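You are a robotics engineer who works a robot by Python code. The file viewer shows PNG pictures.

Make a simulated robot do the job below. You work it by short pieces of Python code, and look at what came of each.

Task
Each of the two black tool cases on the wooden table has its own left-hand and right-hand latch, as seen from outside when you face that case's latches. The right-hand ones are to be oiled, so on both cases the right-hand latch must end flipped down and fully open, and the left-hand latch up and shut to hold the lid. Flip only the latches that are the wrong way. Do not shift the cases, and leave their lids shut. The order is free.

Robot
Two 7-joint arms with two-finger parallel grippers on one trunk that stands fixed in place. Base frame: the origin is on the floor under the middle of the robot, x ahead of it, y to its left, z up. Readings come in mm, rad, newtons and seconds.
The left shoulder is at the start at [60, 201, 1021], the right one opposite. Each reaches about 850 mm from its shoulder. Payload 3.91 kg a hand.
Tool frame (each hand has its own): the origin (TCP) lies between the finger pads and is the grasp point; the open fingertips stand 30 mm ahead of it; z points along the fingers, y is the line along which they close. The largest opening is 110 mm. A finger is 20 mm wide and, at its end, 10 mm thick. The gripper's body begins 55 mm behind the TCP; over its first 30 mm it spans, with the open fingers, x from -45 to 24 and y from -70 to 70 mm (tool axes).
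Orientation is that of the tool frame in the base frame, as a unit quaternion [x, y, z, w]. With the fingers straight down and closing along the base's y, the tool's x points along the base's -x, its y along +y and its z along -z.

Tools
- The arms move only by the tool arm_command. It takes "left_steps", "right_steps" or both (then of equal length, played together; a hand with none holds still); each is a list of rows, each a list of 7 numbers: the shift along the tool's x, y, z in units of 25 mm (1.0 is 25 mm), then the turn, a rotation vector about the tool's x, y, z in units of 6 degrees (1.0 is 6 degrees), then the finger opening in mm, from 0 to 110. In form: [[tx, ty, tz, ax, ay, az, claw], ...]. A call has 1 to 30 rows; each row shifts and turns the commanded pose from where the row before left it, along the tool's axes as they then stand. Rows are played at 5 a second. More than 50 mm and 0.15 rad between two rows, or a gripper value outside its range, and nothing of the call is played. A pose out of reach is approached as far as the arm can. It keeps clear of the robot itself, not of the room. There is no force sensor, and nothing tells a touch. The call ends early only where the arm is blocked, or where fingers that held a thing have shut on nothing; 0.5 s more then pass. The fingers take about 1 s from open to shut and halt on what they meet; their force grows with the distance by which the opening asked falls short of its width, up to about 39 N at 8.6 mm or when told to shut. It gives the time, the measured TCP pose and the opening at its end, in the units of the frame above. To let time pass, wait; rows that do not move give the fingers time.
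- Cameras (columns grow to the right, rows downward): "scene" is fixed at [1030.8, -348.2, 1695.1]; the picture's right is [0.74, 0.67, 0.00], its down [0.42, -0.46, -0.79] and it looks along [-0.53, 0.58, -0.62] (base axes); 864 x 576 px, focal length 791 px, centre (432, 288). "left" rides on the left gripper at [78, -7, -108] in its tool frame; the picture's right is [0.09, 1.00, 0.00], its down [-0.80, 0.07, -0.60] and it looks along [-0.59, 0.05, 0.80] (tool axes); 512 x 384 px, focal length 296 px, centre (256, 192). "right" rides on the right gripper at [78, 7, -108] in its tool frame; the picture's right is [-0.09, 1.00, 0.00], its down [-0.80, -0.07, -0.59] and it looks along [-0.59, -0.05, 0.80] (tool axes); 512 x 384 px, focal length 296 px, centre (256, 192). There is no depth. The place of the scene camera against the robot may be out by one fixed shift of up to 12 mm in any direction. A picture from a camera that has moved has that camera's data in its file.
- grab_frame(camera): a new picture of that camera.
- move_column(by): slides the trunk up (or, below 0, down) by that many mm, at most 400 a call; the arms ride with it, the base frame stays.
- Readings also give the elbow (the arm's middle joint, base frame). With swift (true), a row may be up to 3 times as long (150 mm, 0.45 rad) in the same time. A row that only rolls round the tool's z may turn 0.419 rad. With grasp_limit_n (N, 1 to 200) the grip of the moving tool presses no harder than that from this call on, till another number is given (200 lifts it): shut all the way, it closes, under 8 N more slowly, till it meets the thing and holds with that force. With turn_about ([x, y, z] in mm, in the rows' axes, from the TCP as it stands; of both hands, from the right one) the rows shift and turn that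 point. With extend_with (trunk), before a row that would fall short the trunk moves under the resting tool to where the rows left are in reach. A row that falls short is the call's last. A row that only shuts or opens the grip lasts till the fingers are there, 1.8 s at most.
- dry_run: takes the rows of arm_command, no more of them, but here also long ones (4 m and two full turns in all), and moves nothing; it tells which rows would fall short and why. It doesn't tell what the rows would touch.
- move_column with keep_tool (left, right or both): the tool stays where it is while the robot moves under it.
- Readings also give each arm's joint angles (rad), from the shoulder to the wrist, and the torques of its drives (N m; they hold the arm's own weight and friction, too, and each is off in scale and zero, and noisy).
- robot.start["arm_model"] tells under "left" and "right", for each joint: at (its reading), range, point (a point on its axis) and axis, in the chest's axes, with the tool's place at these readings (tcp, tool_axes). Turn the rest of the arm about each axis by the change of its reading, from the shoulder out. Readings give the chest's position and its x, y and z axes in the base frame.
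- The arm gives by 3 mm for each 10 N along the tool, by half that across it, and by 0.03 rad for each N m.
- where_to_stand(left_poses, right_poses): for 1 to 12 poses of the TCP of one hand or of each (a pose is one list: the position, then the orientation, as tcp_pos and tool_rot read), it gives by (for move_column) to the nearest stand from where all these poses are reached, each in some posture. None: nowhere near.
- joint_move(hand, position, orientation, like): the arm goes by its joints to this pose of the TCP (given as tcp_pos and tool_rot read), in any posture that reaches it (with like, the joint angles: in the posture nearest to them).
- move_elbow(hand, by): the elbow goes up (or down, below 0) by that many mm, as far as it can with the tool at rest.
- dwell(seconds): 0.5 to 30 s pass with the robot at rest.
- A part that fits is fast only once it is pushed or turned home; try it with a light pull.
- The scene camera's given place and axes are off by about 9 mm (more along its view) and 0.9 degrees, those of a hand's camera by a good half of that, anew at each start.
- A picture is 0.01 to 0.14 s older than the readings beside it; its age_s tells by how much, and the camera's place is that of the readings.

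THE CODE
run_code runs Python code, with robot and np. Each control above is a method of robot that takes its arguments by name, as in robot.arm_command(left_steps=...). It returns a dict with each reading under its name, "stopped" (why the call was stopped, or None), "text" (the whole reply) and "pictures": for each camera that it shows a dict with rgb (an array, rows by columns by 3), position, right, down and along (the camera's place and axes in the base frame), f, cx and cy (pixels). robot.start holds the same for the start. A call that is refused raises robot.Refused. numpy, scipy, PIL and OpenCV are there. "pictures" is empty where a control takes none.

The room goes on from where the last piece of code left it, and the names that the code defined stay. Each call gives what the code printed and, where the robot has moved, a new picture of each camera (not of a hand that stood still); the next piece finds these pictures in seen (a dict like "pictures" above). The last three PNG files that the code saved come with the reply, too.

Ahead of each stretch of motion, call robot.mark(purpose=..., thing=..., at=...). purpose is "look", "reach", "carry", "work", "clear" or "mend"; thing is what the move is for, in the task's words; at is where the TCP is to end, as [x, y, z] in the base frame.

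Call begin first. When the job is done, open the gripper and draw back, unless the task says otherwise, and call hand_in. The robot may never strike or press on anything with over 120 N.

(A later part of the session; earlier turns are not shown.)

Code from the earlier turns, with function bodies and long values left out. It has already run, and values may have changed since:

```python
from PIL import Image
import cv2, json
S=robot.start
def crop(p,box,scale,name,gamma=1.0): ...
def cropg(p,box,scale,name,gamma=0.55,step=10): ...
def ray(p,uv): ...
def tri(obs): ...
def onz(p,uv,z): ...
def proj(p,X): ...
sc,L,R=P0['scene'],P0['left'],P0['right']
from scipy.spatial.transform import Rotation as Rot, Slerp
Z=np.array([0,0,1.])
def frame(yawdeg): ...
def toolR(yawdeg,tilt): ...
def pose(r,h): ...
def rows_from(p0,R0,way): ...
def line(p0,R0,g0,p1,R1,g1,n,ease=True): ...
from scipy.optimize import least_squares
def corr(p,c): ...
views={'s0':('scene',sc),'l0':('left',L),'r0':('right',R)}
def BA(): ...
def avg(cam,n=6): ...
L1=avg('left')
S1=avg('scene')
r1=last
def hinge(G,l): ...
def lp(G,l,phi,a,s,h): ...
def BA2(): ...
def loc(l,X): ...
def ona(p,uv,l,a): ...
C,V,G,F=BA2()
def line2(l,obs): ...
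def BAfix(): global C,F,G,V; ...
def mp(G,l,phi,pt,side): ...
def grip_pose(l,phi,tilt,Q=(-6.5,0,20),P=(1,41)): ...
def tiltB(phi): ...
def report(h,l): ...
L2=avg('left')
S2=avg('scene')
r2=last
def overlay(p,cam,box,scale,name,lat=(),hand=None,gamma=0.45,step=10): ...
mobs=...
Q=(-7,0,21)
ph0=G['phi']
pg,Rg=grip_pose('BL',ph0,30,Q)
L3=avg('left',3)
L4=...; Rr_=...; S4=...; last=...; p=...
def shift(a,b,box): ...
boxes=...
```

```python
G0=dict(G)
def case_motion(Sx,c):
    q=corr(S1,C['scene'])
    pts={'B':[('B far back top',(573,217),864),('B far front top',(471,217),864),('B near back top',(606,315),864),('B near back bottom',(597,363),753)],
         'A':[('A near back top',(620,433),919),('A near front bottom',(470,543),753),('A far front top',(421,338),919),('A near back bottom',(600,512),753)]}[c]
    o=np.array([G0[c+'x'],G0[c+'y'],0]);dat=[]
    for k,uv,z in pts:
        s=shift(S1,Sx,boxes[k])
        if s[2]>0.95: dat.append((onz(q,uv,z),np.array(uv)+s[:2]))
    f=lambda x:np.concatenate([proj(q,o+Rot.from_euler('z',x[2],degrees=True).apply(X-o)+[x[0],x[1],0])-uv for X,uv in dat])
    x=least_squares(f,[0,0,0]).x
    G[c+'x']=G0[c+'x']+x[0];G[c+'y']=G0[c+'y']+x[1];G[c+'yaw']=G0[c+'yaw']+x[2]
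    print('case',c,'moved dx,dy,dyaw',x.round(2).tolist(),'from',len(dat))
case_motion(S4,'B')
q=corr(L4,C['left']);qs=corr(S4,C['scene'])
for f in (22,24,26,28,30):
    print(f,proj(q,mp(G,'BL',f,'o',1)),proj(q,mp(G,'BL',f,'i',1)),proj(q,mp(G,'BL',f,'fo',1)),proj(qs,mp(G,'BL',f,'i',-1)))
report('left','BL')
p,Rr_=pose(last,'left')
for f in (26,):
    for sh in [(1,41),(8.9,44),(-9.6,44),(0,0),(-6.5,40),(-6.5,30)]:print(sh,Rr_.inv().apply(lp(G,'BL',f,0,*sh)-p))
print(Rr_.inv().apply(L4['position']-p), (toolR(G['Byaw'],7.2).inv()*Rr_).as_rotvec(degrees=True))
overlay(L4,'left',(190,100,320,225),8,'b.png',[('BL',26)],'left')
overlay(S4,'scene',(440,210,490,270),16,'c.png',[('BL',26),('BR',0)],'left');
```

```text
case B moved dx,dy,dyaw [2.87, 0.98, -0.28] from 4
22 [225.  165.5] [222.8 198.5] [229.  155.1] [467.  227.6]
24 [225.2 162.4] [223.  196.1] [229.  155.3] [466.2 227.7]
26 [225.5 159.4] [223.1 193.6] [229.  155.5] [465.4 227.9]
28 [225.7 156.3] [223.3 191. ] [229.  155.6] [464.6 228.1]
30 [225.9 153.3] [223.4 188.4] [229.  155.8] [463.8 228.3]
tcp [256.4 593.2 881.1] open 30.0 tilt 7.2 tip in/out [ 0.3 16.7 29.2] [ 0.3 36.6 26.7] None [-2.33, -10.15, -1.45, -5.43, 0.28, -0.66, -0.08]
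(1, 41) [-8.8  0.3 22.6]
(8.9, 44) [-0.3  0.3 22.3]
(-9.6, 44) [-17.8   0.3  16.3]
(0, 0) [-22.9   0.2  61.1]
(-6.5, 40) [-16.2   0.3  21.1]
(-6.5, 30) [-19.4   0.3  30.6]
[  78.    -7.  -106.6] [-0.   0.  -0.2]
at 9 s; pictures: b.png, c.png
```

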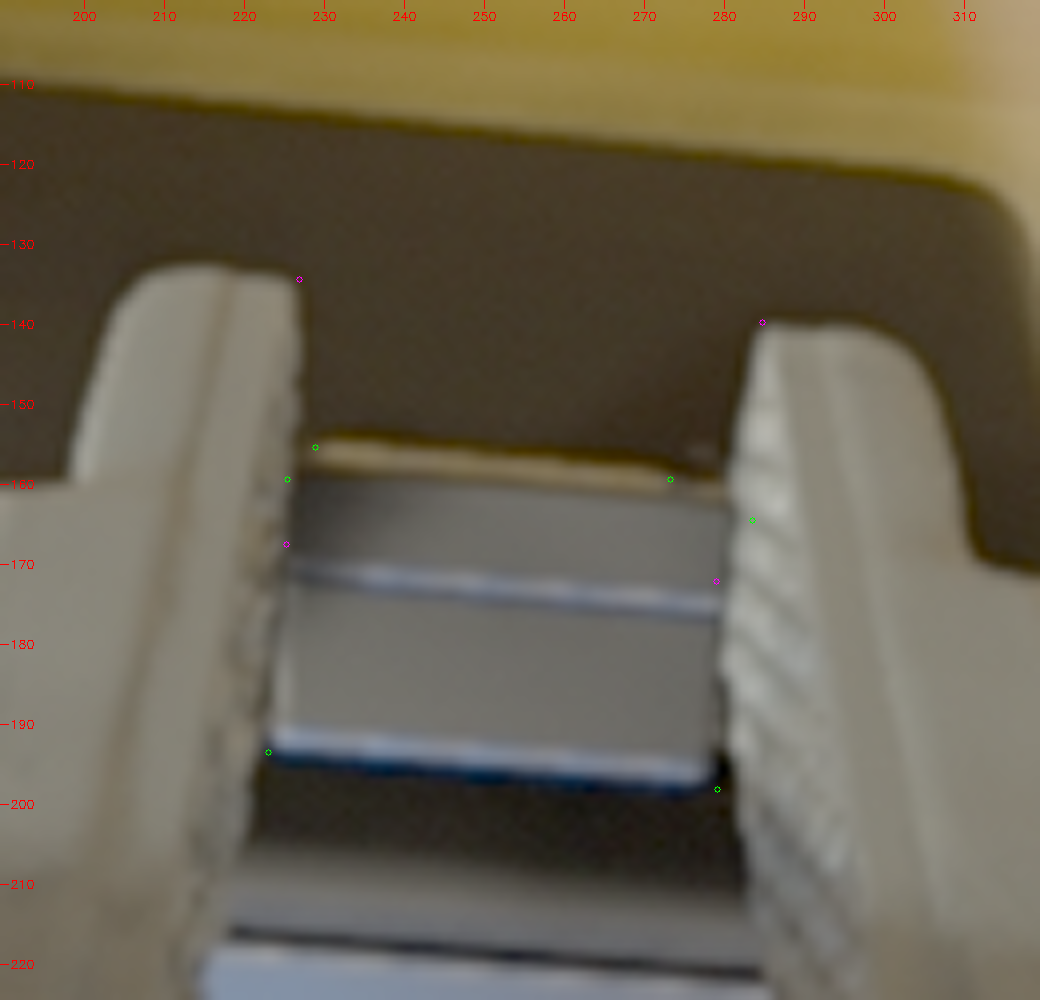

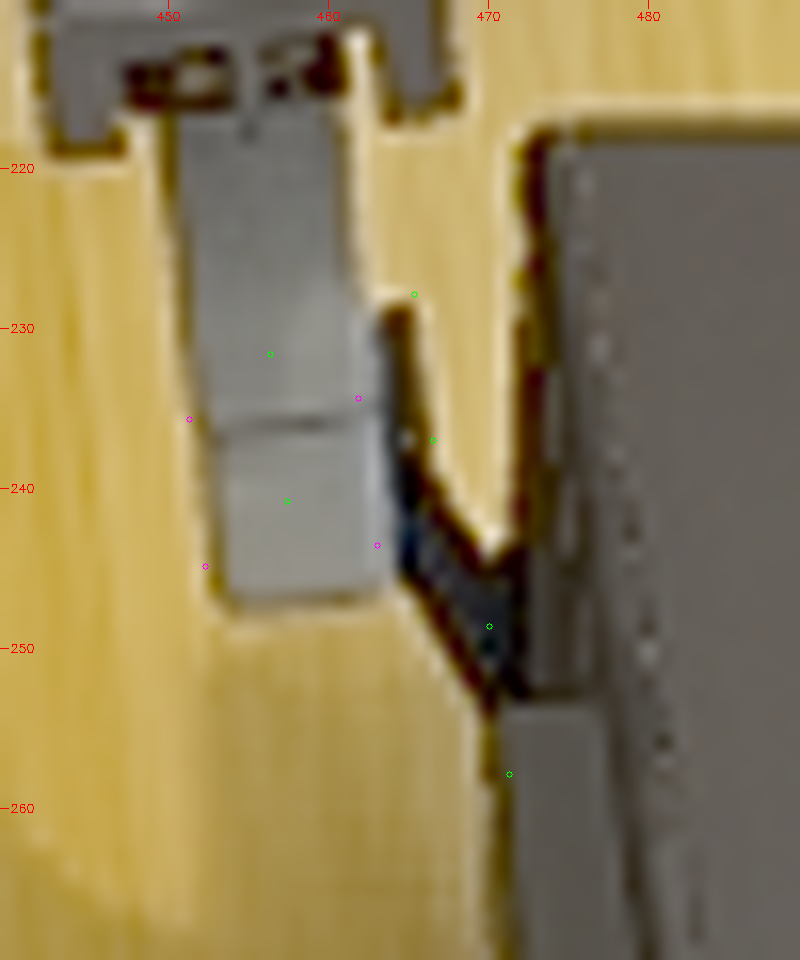

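```python
ta=[-22.9,0.0,61.1]
last=robot.arm_command(left_steps=[[0,0,0,0,4/6,0,0]]*4,turn_about=ta,grasp_limit_n=9)
L5=avg('left');S5=avg('scene')
case_motion(S5,'B');report('left','BL')
overlay(L5,'left',(190,100,320,225),8,'b.png',[('BL',10.5)],'left')
overlay(S5,'scene',(450,205,500,265),16,'c.png',[('BL',10.5),('BR',0)],'left');
```

```text
case B moved dx,dy,dyaw [3.48, 1.48, -0.37] from 3
tcp [269.3 606.8 887.2] open 29.8 tilt -8.5 tip in/out [-0.4  7.2 32.7] [-0.3 26.9 35.6] None [-2.91, -12.63, -2.1, -4.61, -0.03, 0.04, -0.01]
at 11 s; pictures: scene, left, b.png, c.png
```

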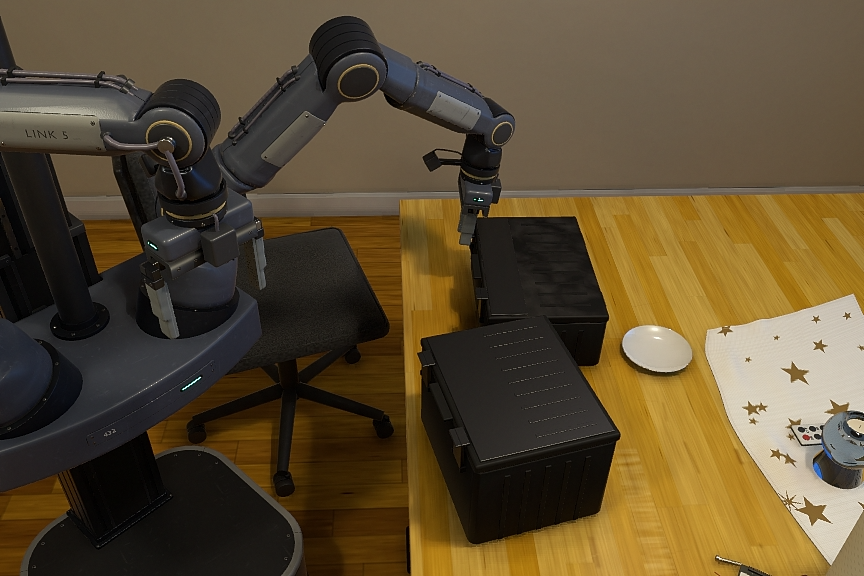

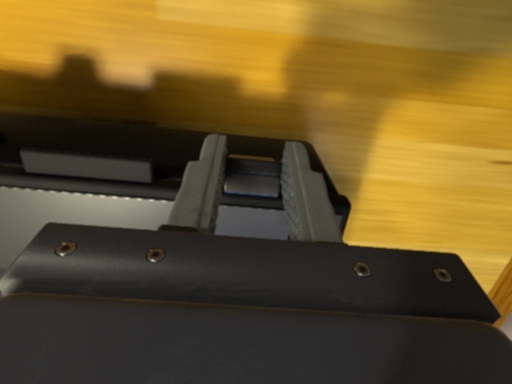

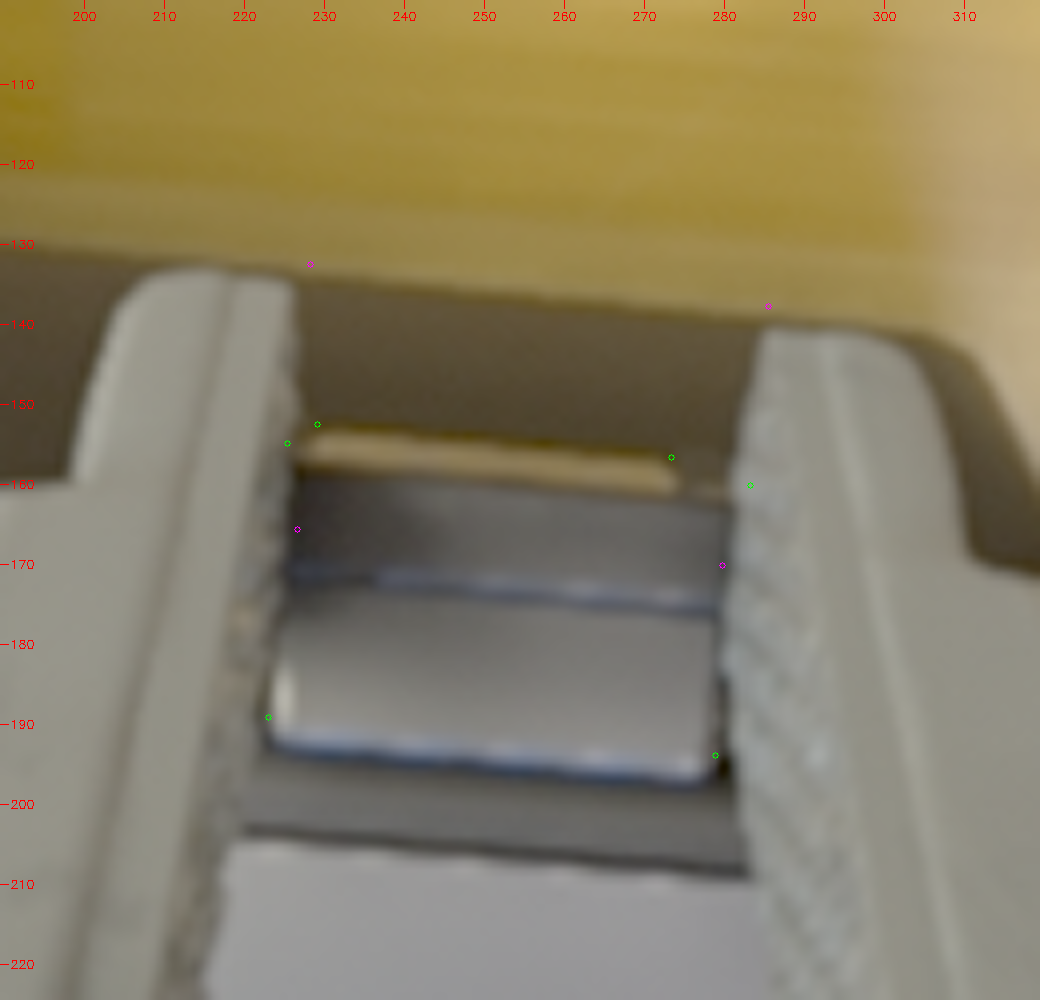

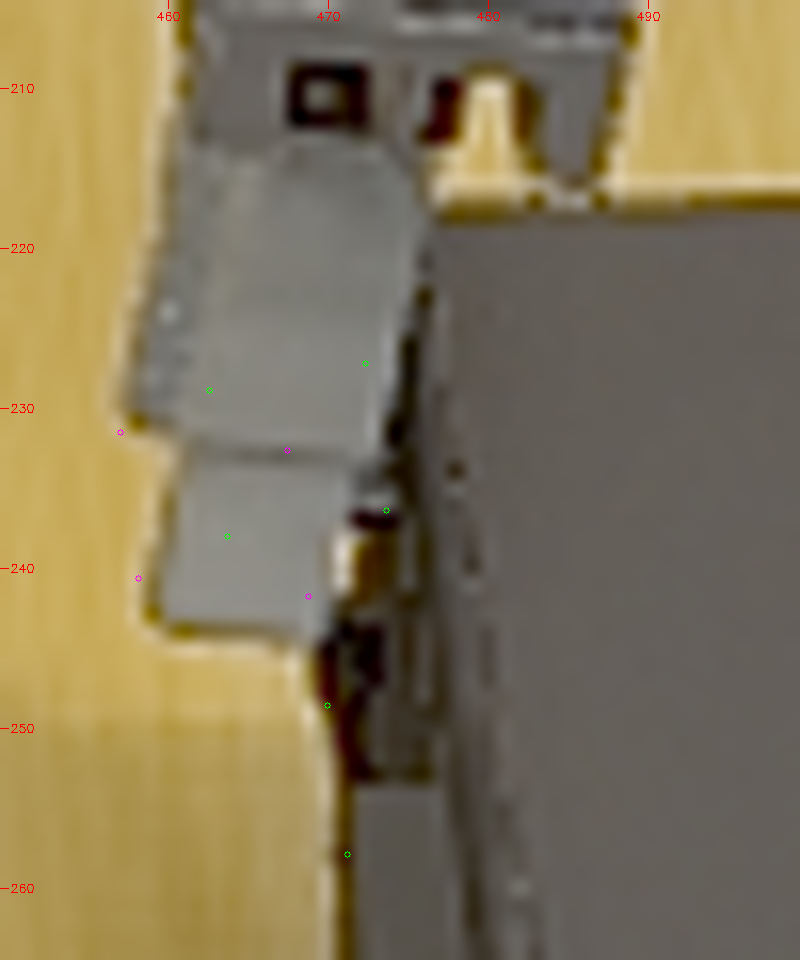

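```python
last=robot.arm_command(left_steps=[[0.6/25,0,0,0,3.8/6,0,0]]*3,turn_about=ta,grasp_limit_n=9)
L6=avg('left');S6=avg('scene')
case_motion(S6,'B');report('left','BL')
overlay(L6,'left',(190,100,320,225),8,'b.png',[('BL',0)],'left')
overlay(S6,'scene',(455,205,505,325),9,'c.png',[('BL',0),('BR',0)],'left');
```

```text
case B moved dx,dy,dyaw [2.62, 1.38, -0.39] from 3
tcp [277.8 616.  889.4] open 30.0 tilt -19.8 tip in/out [-0.3  0.2 34.4] [-0.3 19.  41.2] None [-3.08, -15.29, -3.4, -4.2, -0.47, 0.62, 0.04]
at 12 s; pictures: scene, left, b.png, c.png
```

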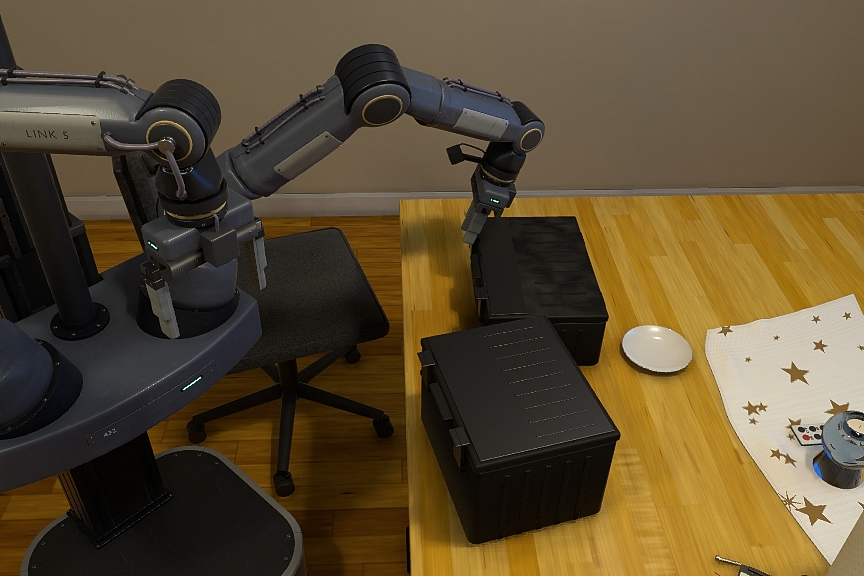

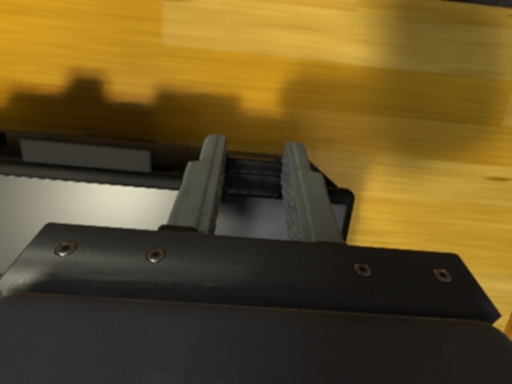

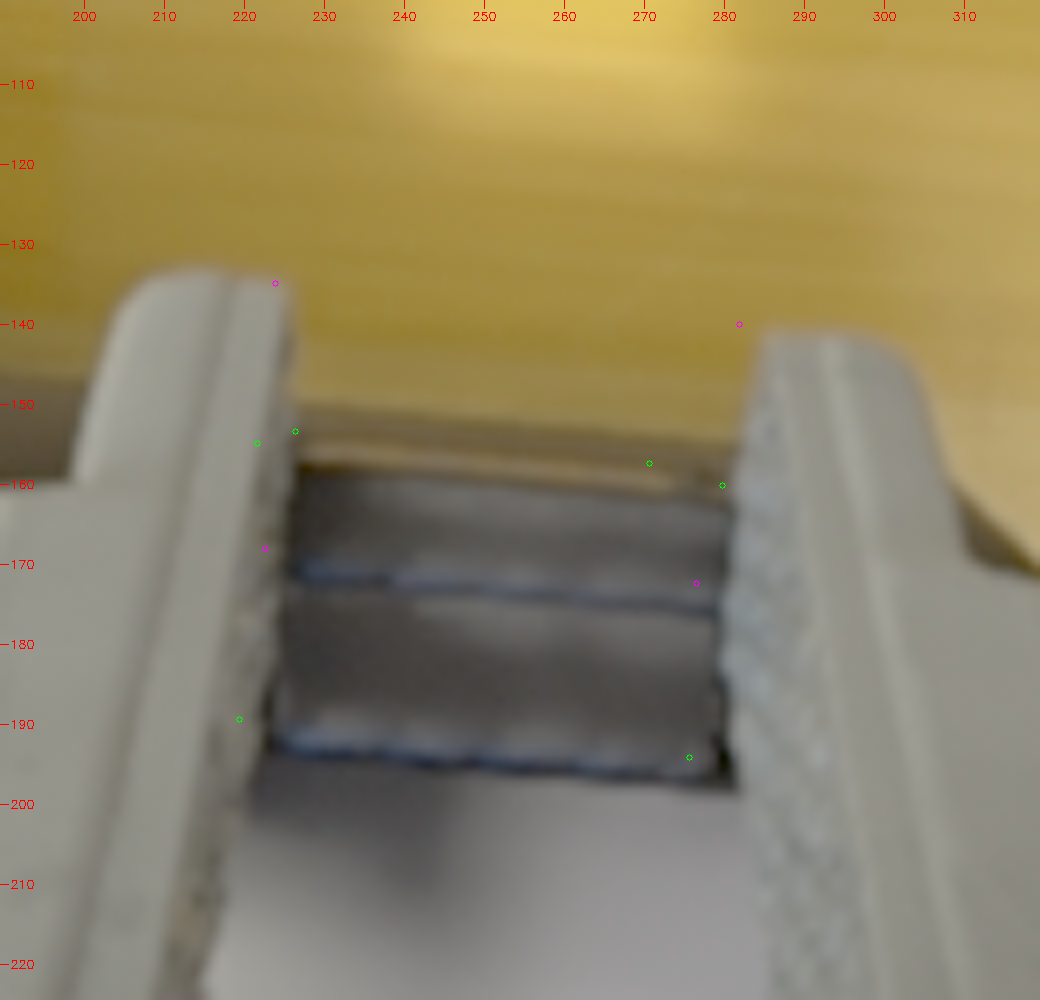

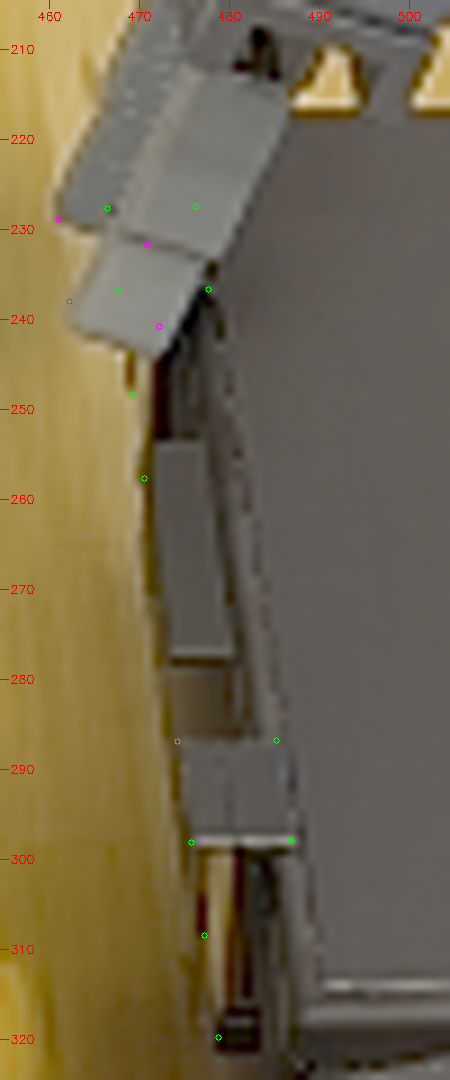

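```python
def tip_pose(l,s,z,tilt,a=0):
    o,n,u=hinge(G,l);Rt=toolR(G[l[0]+'yaw'],tilt)
    return o+u*a-n*s+Z*z-Rt.apply([-10,0,30]),Rt
p,Rr_=pose(last,'left')
up=tip_pose('BL',3,54,-20.5,3)
robot.mark(purpose='clear',thing='left-hand latch of the far tool case',at=up[0].tolist())
w1=[(p,Rr_,46),(*tip_pose('BL',1,42,-20),46),(*up,46)]
w2=[(*tip_pose('BL',4,63,-21,22),46),(*tip_pose('BL',4,66,-22,56),46),(*tip_pose('BL',4,66,-22.5,90),46)]
last=robot.arm_command(left_steps=rows_from(p,Rr_,w1+w2))
L7=avg('left');S7=avg('scene')
case_motion(S7,'B');report('left','BL')
overlay(L7,'left',(40,100,470,230),3,'b.png',[('BL',0),('BR',0)],'left',step=20)
overlay(S7,'scene',(455,205,505,325),9,'c.png',[('BL',0),('BR',0)],'left');
```

```text
case B moved dx,dy,dyaw [2.47, 1.49, -0.41] from 3
tcp [338.1 547.9 921.6] open 45.9 tilt -22.6 tip in/out [90.5  6.2 66.7] [90.6 24.7 74.4] None [-3.88, -13.9, -2.19, -4.58, -0.1, 0.48, -0.01]
at 14 s; pictures: scene, left, b.png, c.png
```

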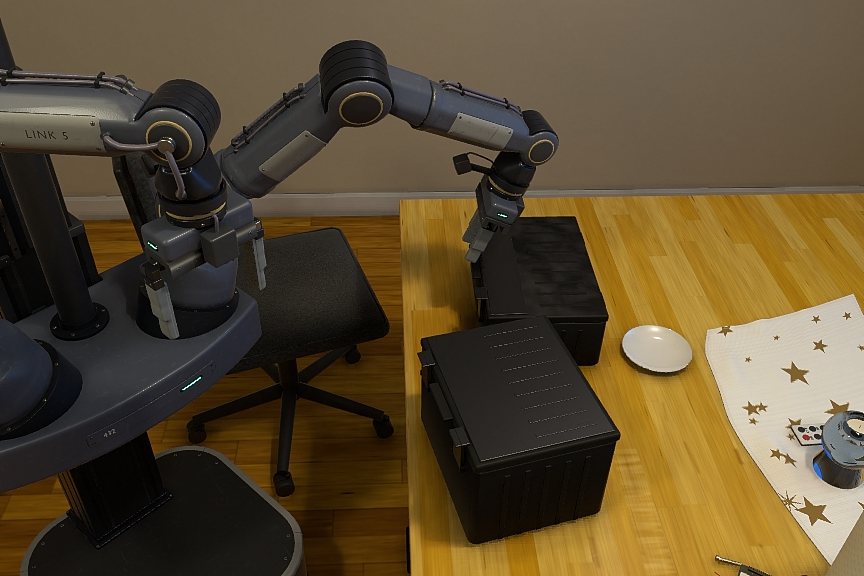

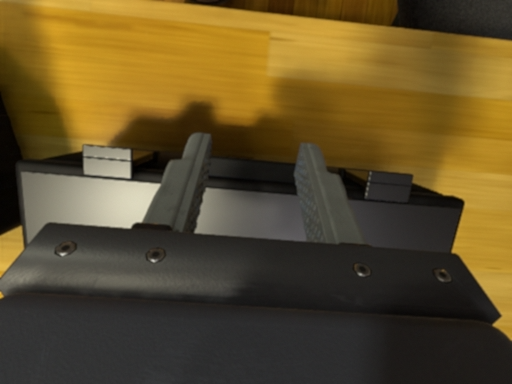

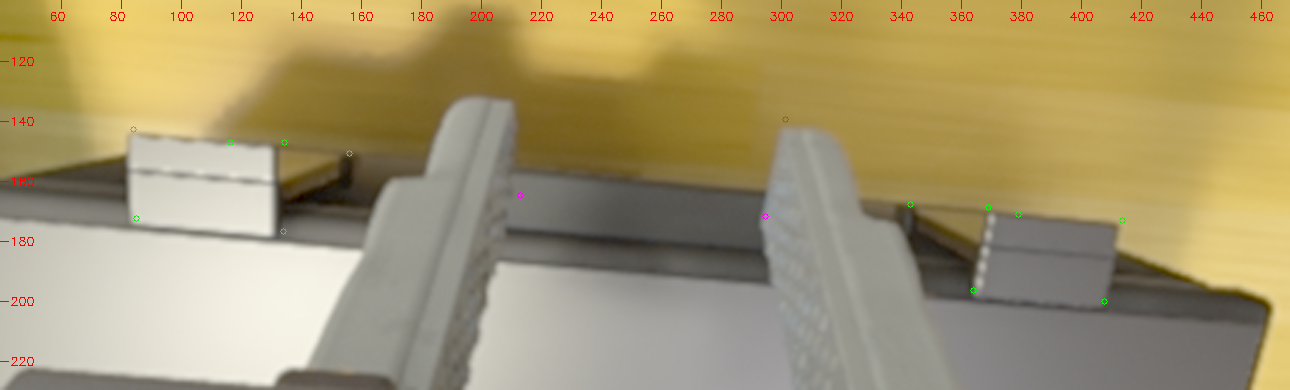

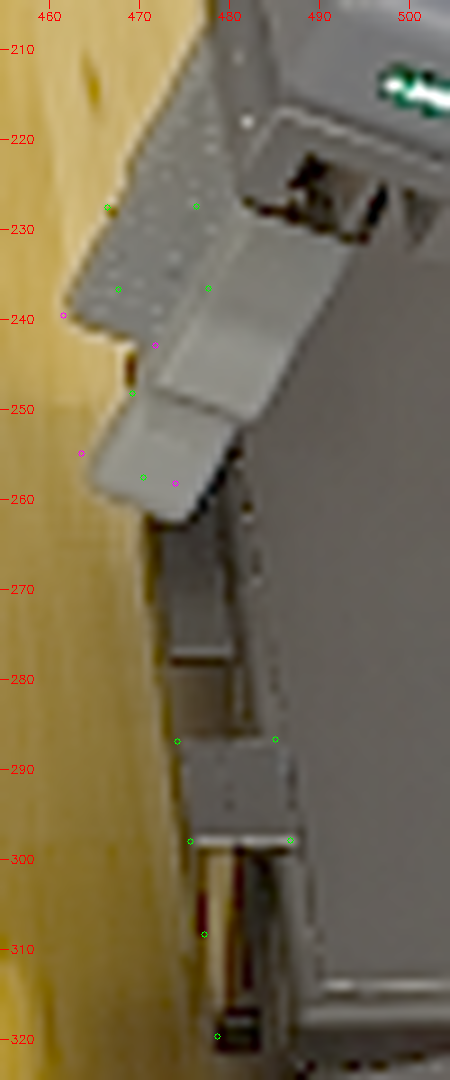

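```python
Image.fromarray(np.hstack([cropg(L7,(72,135,162,190),9,None,0.6),cropg(L7,(335,159,425,214),9,None,0.45)])).save('a.png')
CAMOFF={'left':np.array([78,-7,-107.5]),'right':np.array([78,7,-107.5])}
for Lx,r in((L7,last),(L2,r2),(L1,r1),(L,S)):
    p,Rr_=pose(r,'left');print(Rr_.inv().apply(Lx['position']-p))
```

```text
[  77.3   -7.4 -108.5]
[  77.8   -7.6 -106.2]
[  78.6   -7.3 -108.1]
[  78.5   -7.4 -107. ]
at 14 s; pictures: a.png
```

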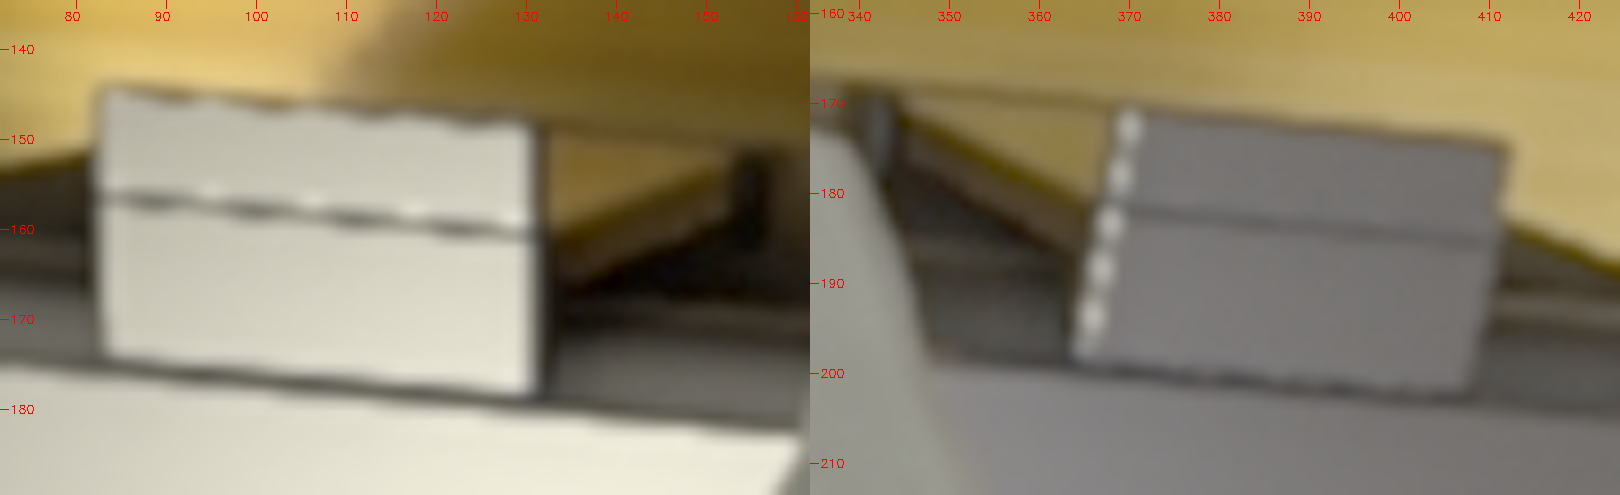

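```python
p,Rr_=pose(last,'left')
w=[(*tip_pose('BR',5,66,-23,-58),46),(*tip_pose('BR',3,63,-24,-24),46),(*tip_pose('BR',2,57,-24.7,-5),45),(*tip_pose('BR',1,48,-25,0),44),(*tip_pose('BR',0,39,-25,0),44),(*tip_pose('BR',-0.5,33,-25,0),44)]
robot.mark(purpose='reach',thing='right-hand latch of the far tool case',at=w[-1][0].tolist())
last=robot.arm_command(left_steps=rows_from(p,Rr_,w))
L8=avg('left');S8=avg('scene');r8=last
case_motion(S8,'B');report('left','BR');print(last['left_joint angles'])
overlay(L8,'left',(190,110,320,225),8,'b.png',[('BR',0)],'left')
overlay(S8,'scene',(455,265,515,330),14,'c.png',[('BR',0)],'left');
```

```text
case B moved dx,dy,dyaw [2.47, 1.49, -0.41] from 3
tcp [406.4 490.6 887.4] open 43.1 tilt -25.2 tip in/out [ 0.1 -1.1 32.6] [-0.  17.  41.1] None [-5.21, -14.45, -2.32, -4.32, 0.01, -0.01, -0.09]
[0.209, 0.822, -0.855, 1.189, 0.323, 1.518, -0.147]
at 15 s; pictures: scene, left, b.png, c.png
```

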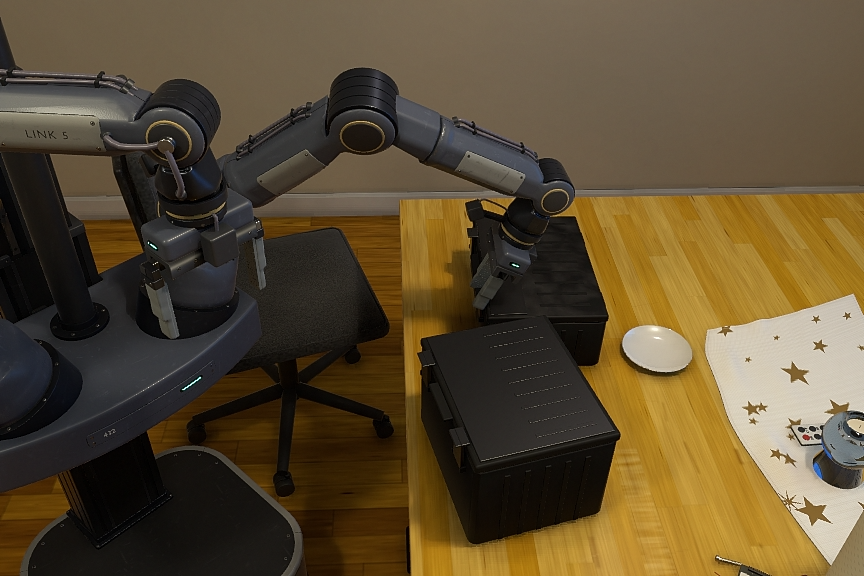

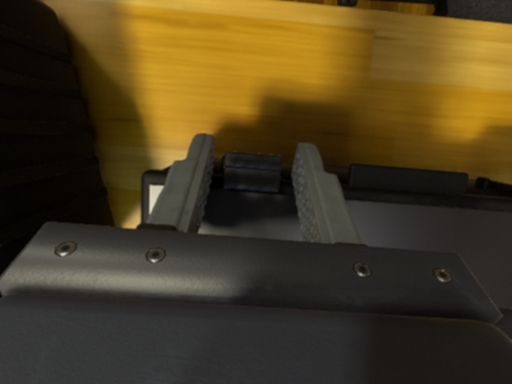

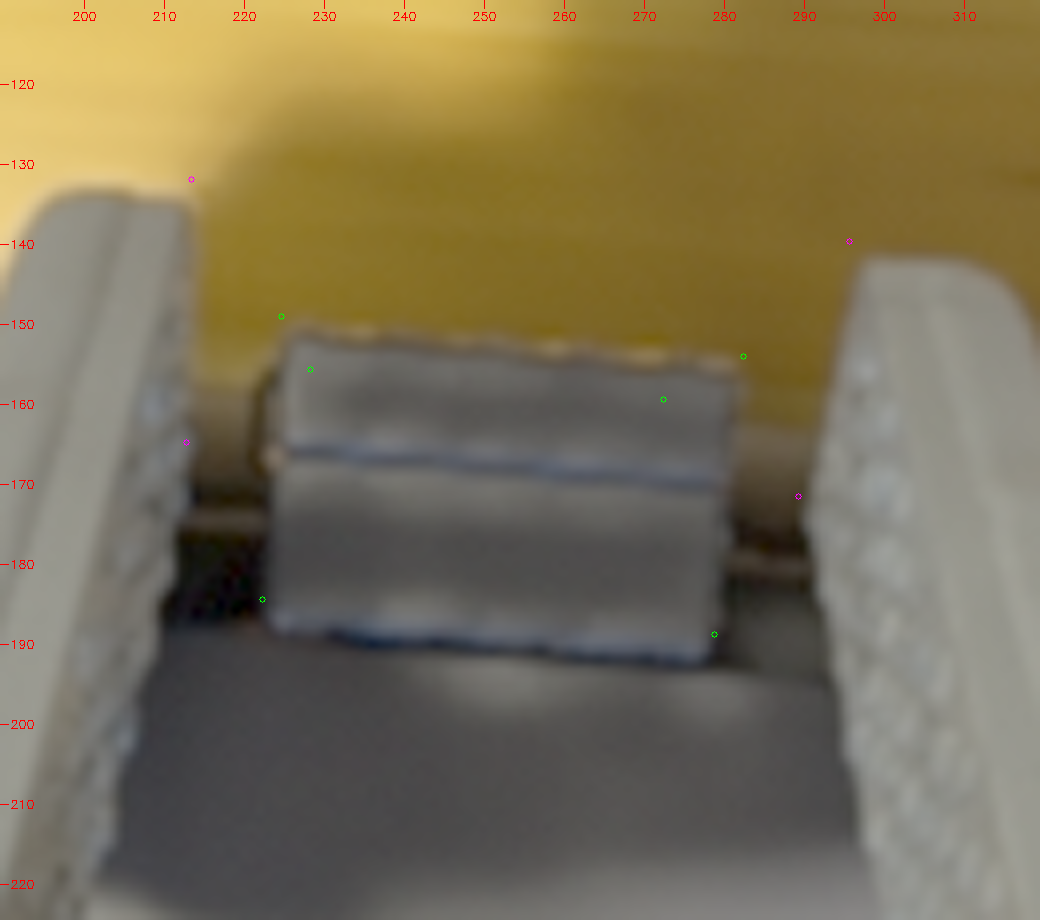

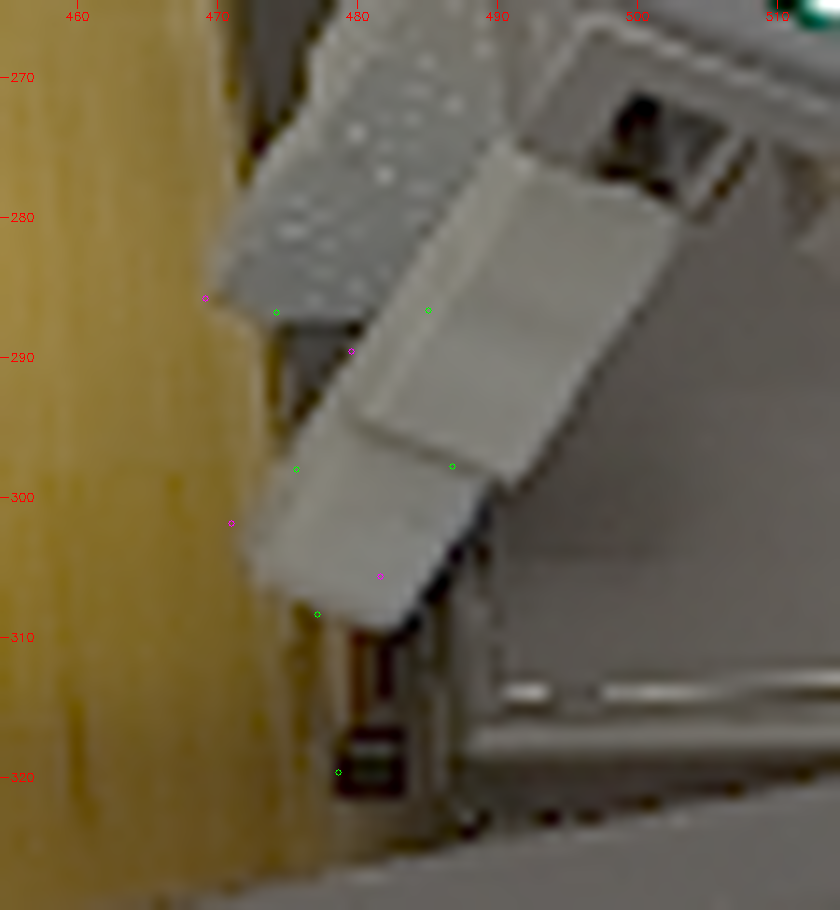

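```python
p,Rr_=pose(last,'left')
ta=Rr_.inv().apply(lp(G,'BR',0,0,0,1)-p);ta[1]=0;print(ta)
robot.mark(purpose='work',thing='right-hand latch of the far tool case',at=grip_pose('BR',80,22,(-4,0,22))[0].tolist())
last=robot.arm_command(left_steps=[[0,0,0,0,0,0,0]]+[[0,0,0,0,-a/6,0,0] for a in (3,4,4)],turn_about=ta.tolist(),grasp_limit_n=9)
L9=avg('left');S9=avg('scene')
case_motion(S9,'B');report('left','BR')
overlay(L9,'left',(190,110,320,225),8,'b.png',[('BR',11)],'left')
overlay(S9,'scene',(455,265,515,330),14,'c.png',[('BR',11)],'left');
```

```text
[-22.4   0.   59.1]
case B moved dx,dy,dyaw [2.31, 1.62, -0.43] from 3
tcp [398.8 482.6 887.4] open 30.2 tilt -13.7 tip in/out [ 0.8  3.5 32.5] [ 0.8 23.  37.2] None [-3.77, -11.98, -2.27, -3.59, -0.28, 0.64, -0.06]
at 18 s; pictures: scene, left, b.png, c.png
```

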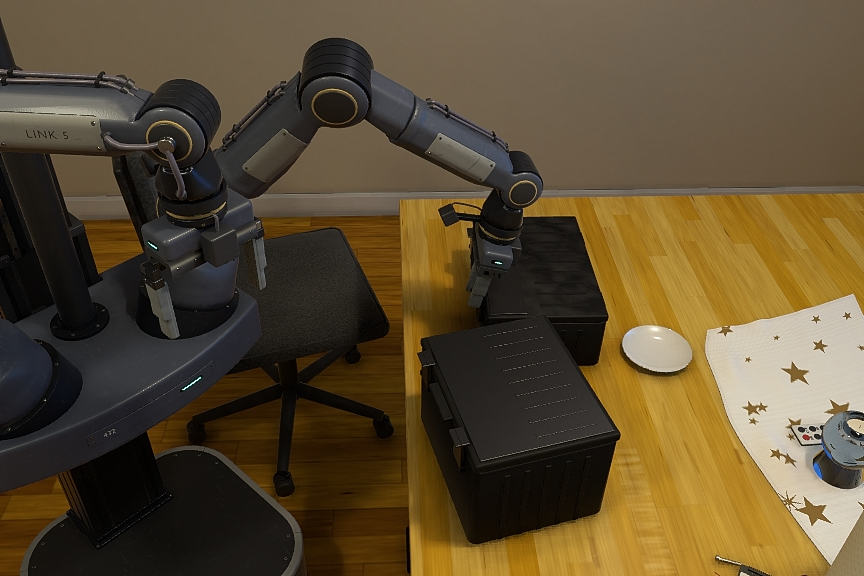

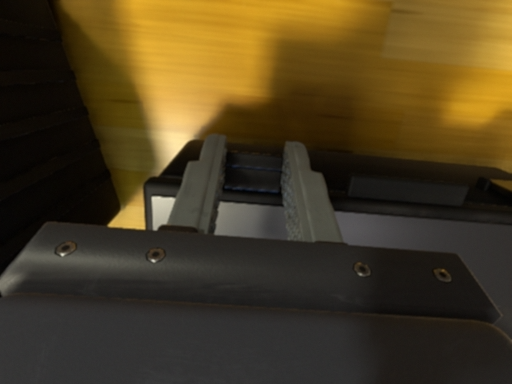

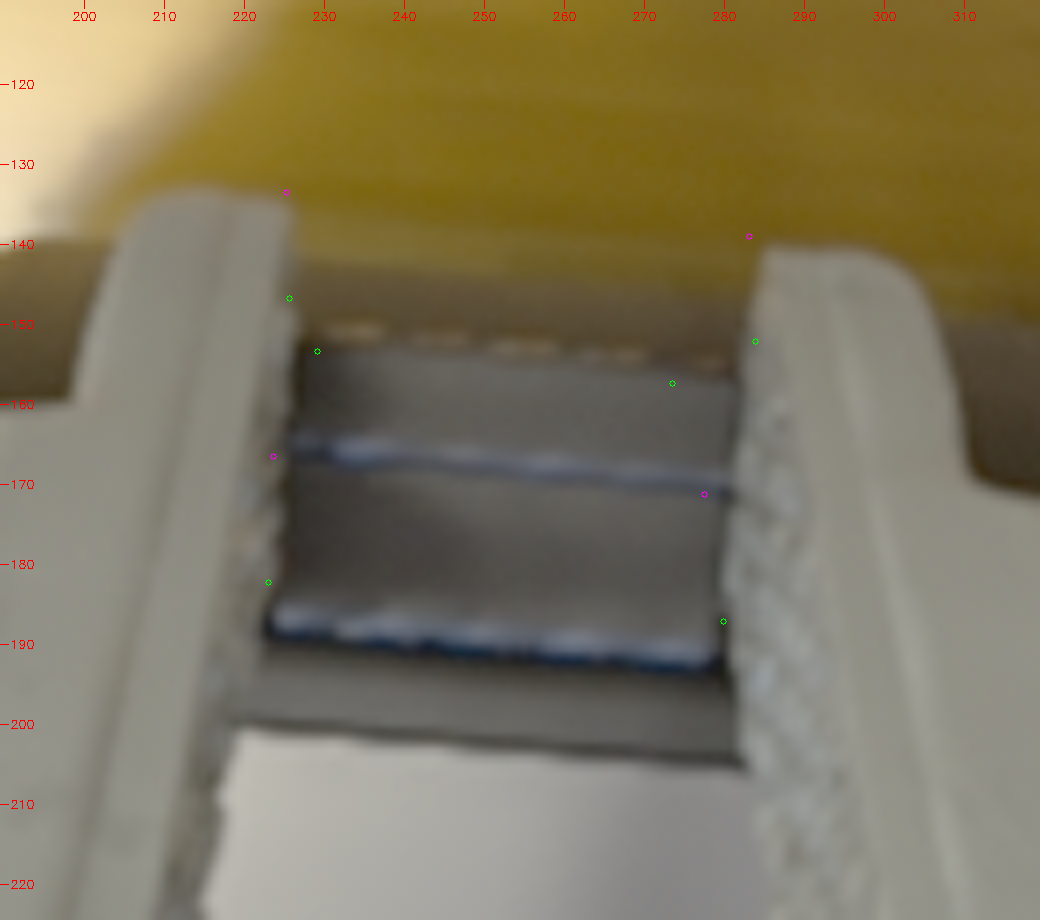

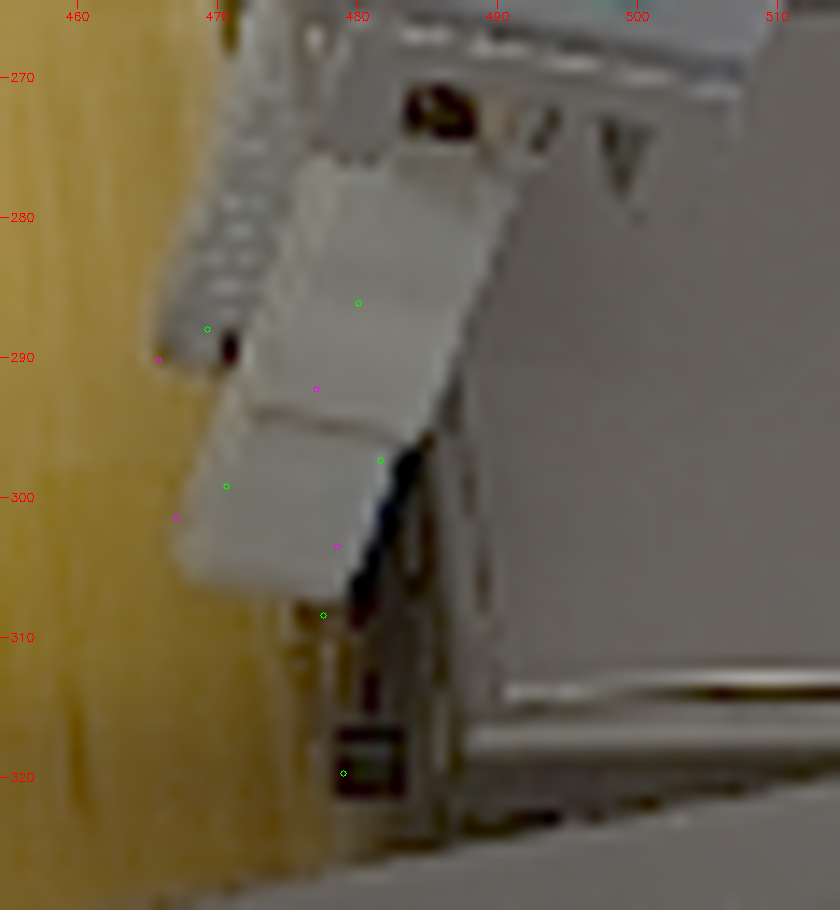

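```python
def tilt_open(f,t0=-25,f1=36,f2=58):
    if f<=f1:return t0+f
    x=min(f,f2)-f1
    return t0+f1+x-x*x/(2*(f2-f1))
def swing_rows(l,ta,t0,phis,tiltf,P=(2.5,40)):
    yaw=G[l[0]+'yaw'];R0=toolR(yaw,t0)
    Q=R0.inv().apply(lp(G,l,0,0,*P)-lp(G,l,0,0,0,0))+ta
    w=[(*grip_pose(l,f,tiltf(f),Q,P),0) for f in phis]
    return rows_from(w[0][0],w[0][1],w[1:])
rows=swing_rows('BR',ta,-25,[11,15,20,26,32,38,44,51,58,65,72,78,82,84],tilt_open)
print(robot.dry_run(left_steps=rows)['text'])
last=robot.arm_command(left_steps=rows,grasp_limit_n=6)
L10=avg('left');S10=avg('scene')
case_motion(S10,'B');report('left','BR');print(last['left_joint angles'])
overlay(L10,'left',(190,110,320,225),8,'b.png',[('BR',80)],'left')
overlay(S10,'scene',(430,210,515,345),8,'c.png',[('BR',80),('BL',0)],'left');
```

```text
every row is in reach
case B moved dx,dy,dyaw [1.05, 1.28, -0.69] from 4
tcp [364.  451.2 848.3] open 30.2 tilt 22.1 tip in/out [-0.3 30.8  0.9] [-0.3 49.4 -6.6] None [-2.25, -6.23, -0.62, -3.32, -0.06, -0.6, -0.13]
[-0.122, 0.449, -0.894, 2.131, 0.314, 0.106, -0.192]
at 21 s; pictures: scene, left, b.png, c.png
```

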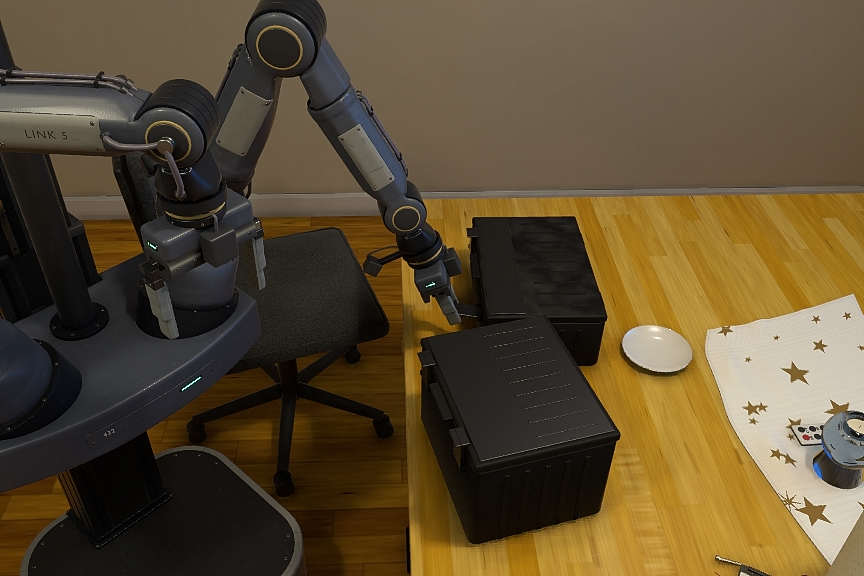

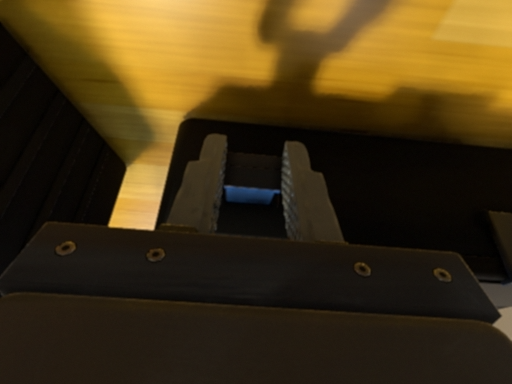

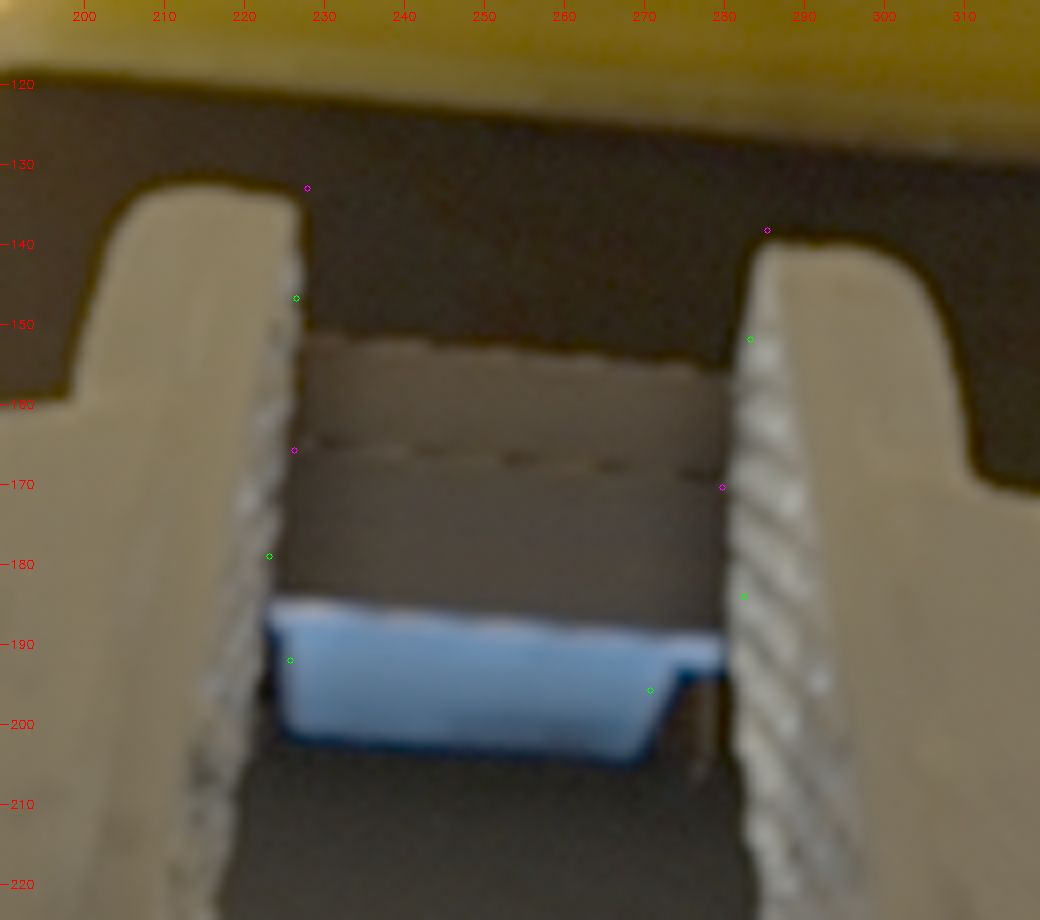

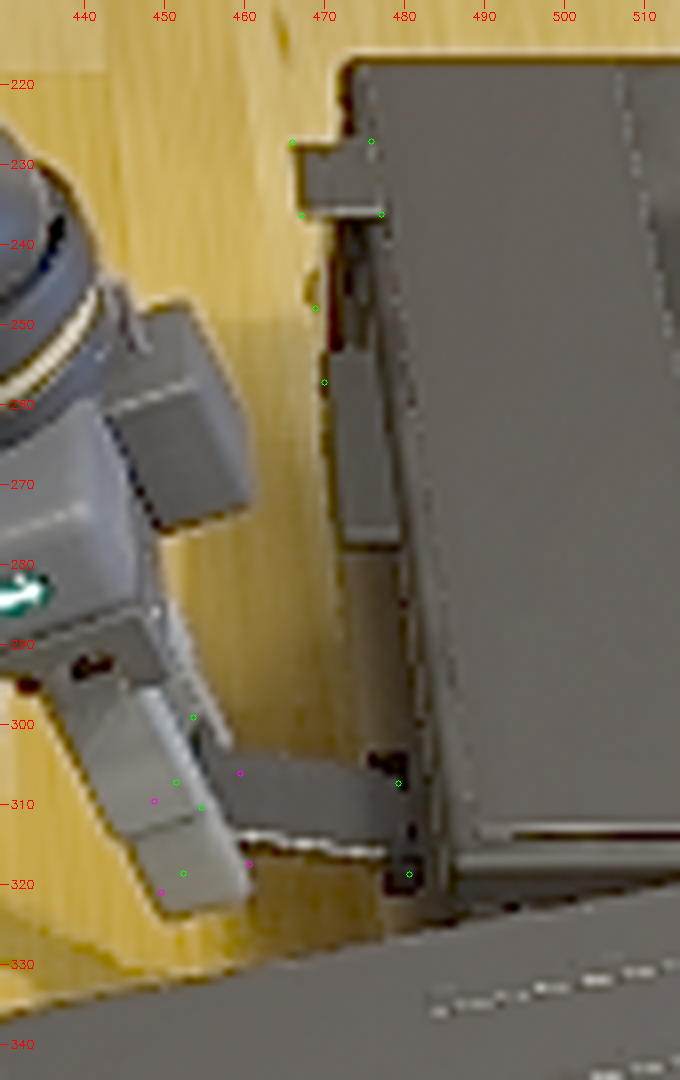

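```python
def angle_from(Lx,cam,l,obs):
    q=corr(Lx,C[cam]);o,n,u=hinge(G,l)
    def f(x):
        return np.concatenate([(proj(q,mp(G,l,x[0],pt,s)+x[1]*n+x[2]*Z+x[3]*u)-uv)/0.5 for pt,s,uv in obs]+[x[1:]/1.5])
    r=least_squares(f,[80,0,0,0]);return r.x.round(1),np.abs(r.fun).max().round(1)
print(angle_from(L10,'left','BR',[('o',1,(226.5,150.7)),('i',1,(223,184.3)),('i',-1,(281.5,188.7)),('fi',1,(225.3,202)),('fi',-1,(269.5,205.3))]))
Gs=dict(G);G.update(G0)
print(angle_from(L2,'left','BL',[(m[2],m[3],m[5]) for m in mobs if m[4]=='l2']))
print(angle_from(L1,'left','BL',[(m[2],m[3],m[5]) for m in mobs if m[4]=='l1' and m[0]=='BL']))
G.update(Gs)
```

```text
(array([78.6,  1.8,  0.4,  0. ]), np.float64(1.2))
(array([80.2,  0. , -0.5,  0.1]), np.float64(0.9))
(array([79.9, -0.4,  1.5, -0.2]), np.float64(1.9))
at 21 s; pictures: none, as the robot has not moved
```

```python
rows=swing_rows('BR',ta,-25,[84,86.5,88.5],tilt_open)
last=robot.arm_command(left_steps=rows,grasp_limit_n=6)
L11=avg('left');S11=avg('scene')
case_motion(S11,'B');report('left','BR');print(last['left_joint angles'])
for k,b in boxes.items():
    if k[0]=='B':print(k,shift(S10,S11,b))
overlay(L11,'left',(190,110,320,225),8,'b.png',[('BR',80)],'left')
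overlay(S11,'scene',(430,210,515,345),8,'c.png',[('BR',80),('BL',0)],'left');
```

```text
case B moved dx,dy,dyaw [1.05, 1.19, -0.67] from 4
tcp [365.5 451.  848.2] open 29.8 tilt 22.2 tip in/out [ 0.8 29.9  0.8] [ 0.8 48.4 -6.7] None [-3.07, -4.98, -0.01, -1.93, -0.02, -0.09, -0.1]
[-0.113, 0.454, -0.883, 2.131, 0.316, 0.099, -0.192]
B far back top (0.0, 0.0, 1.0)
B far front top (0.0, 0.0, 1.0)
B near back top (0.0, 0.0, 1.0)
B near back bottom (0.0, 0.0, 1.0)
B right latch (0.0, -0.125, 0.98)
at 21 s; pictures: scene, b.png, c.png
```

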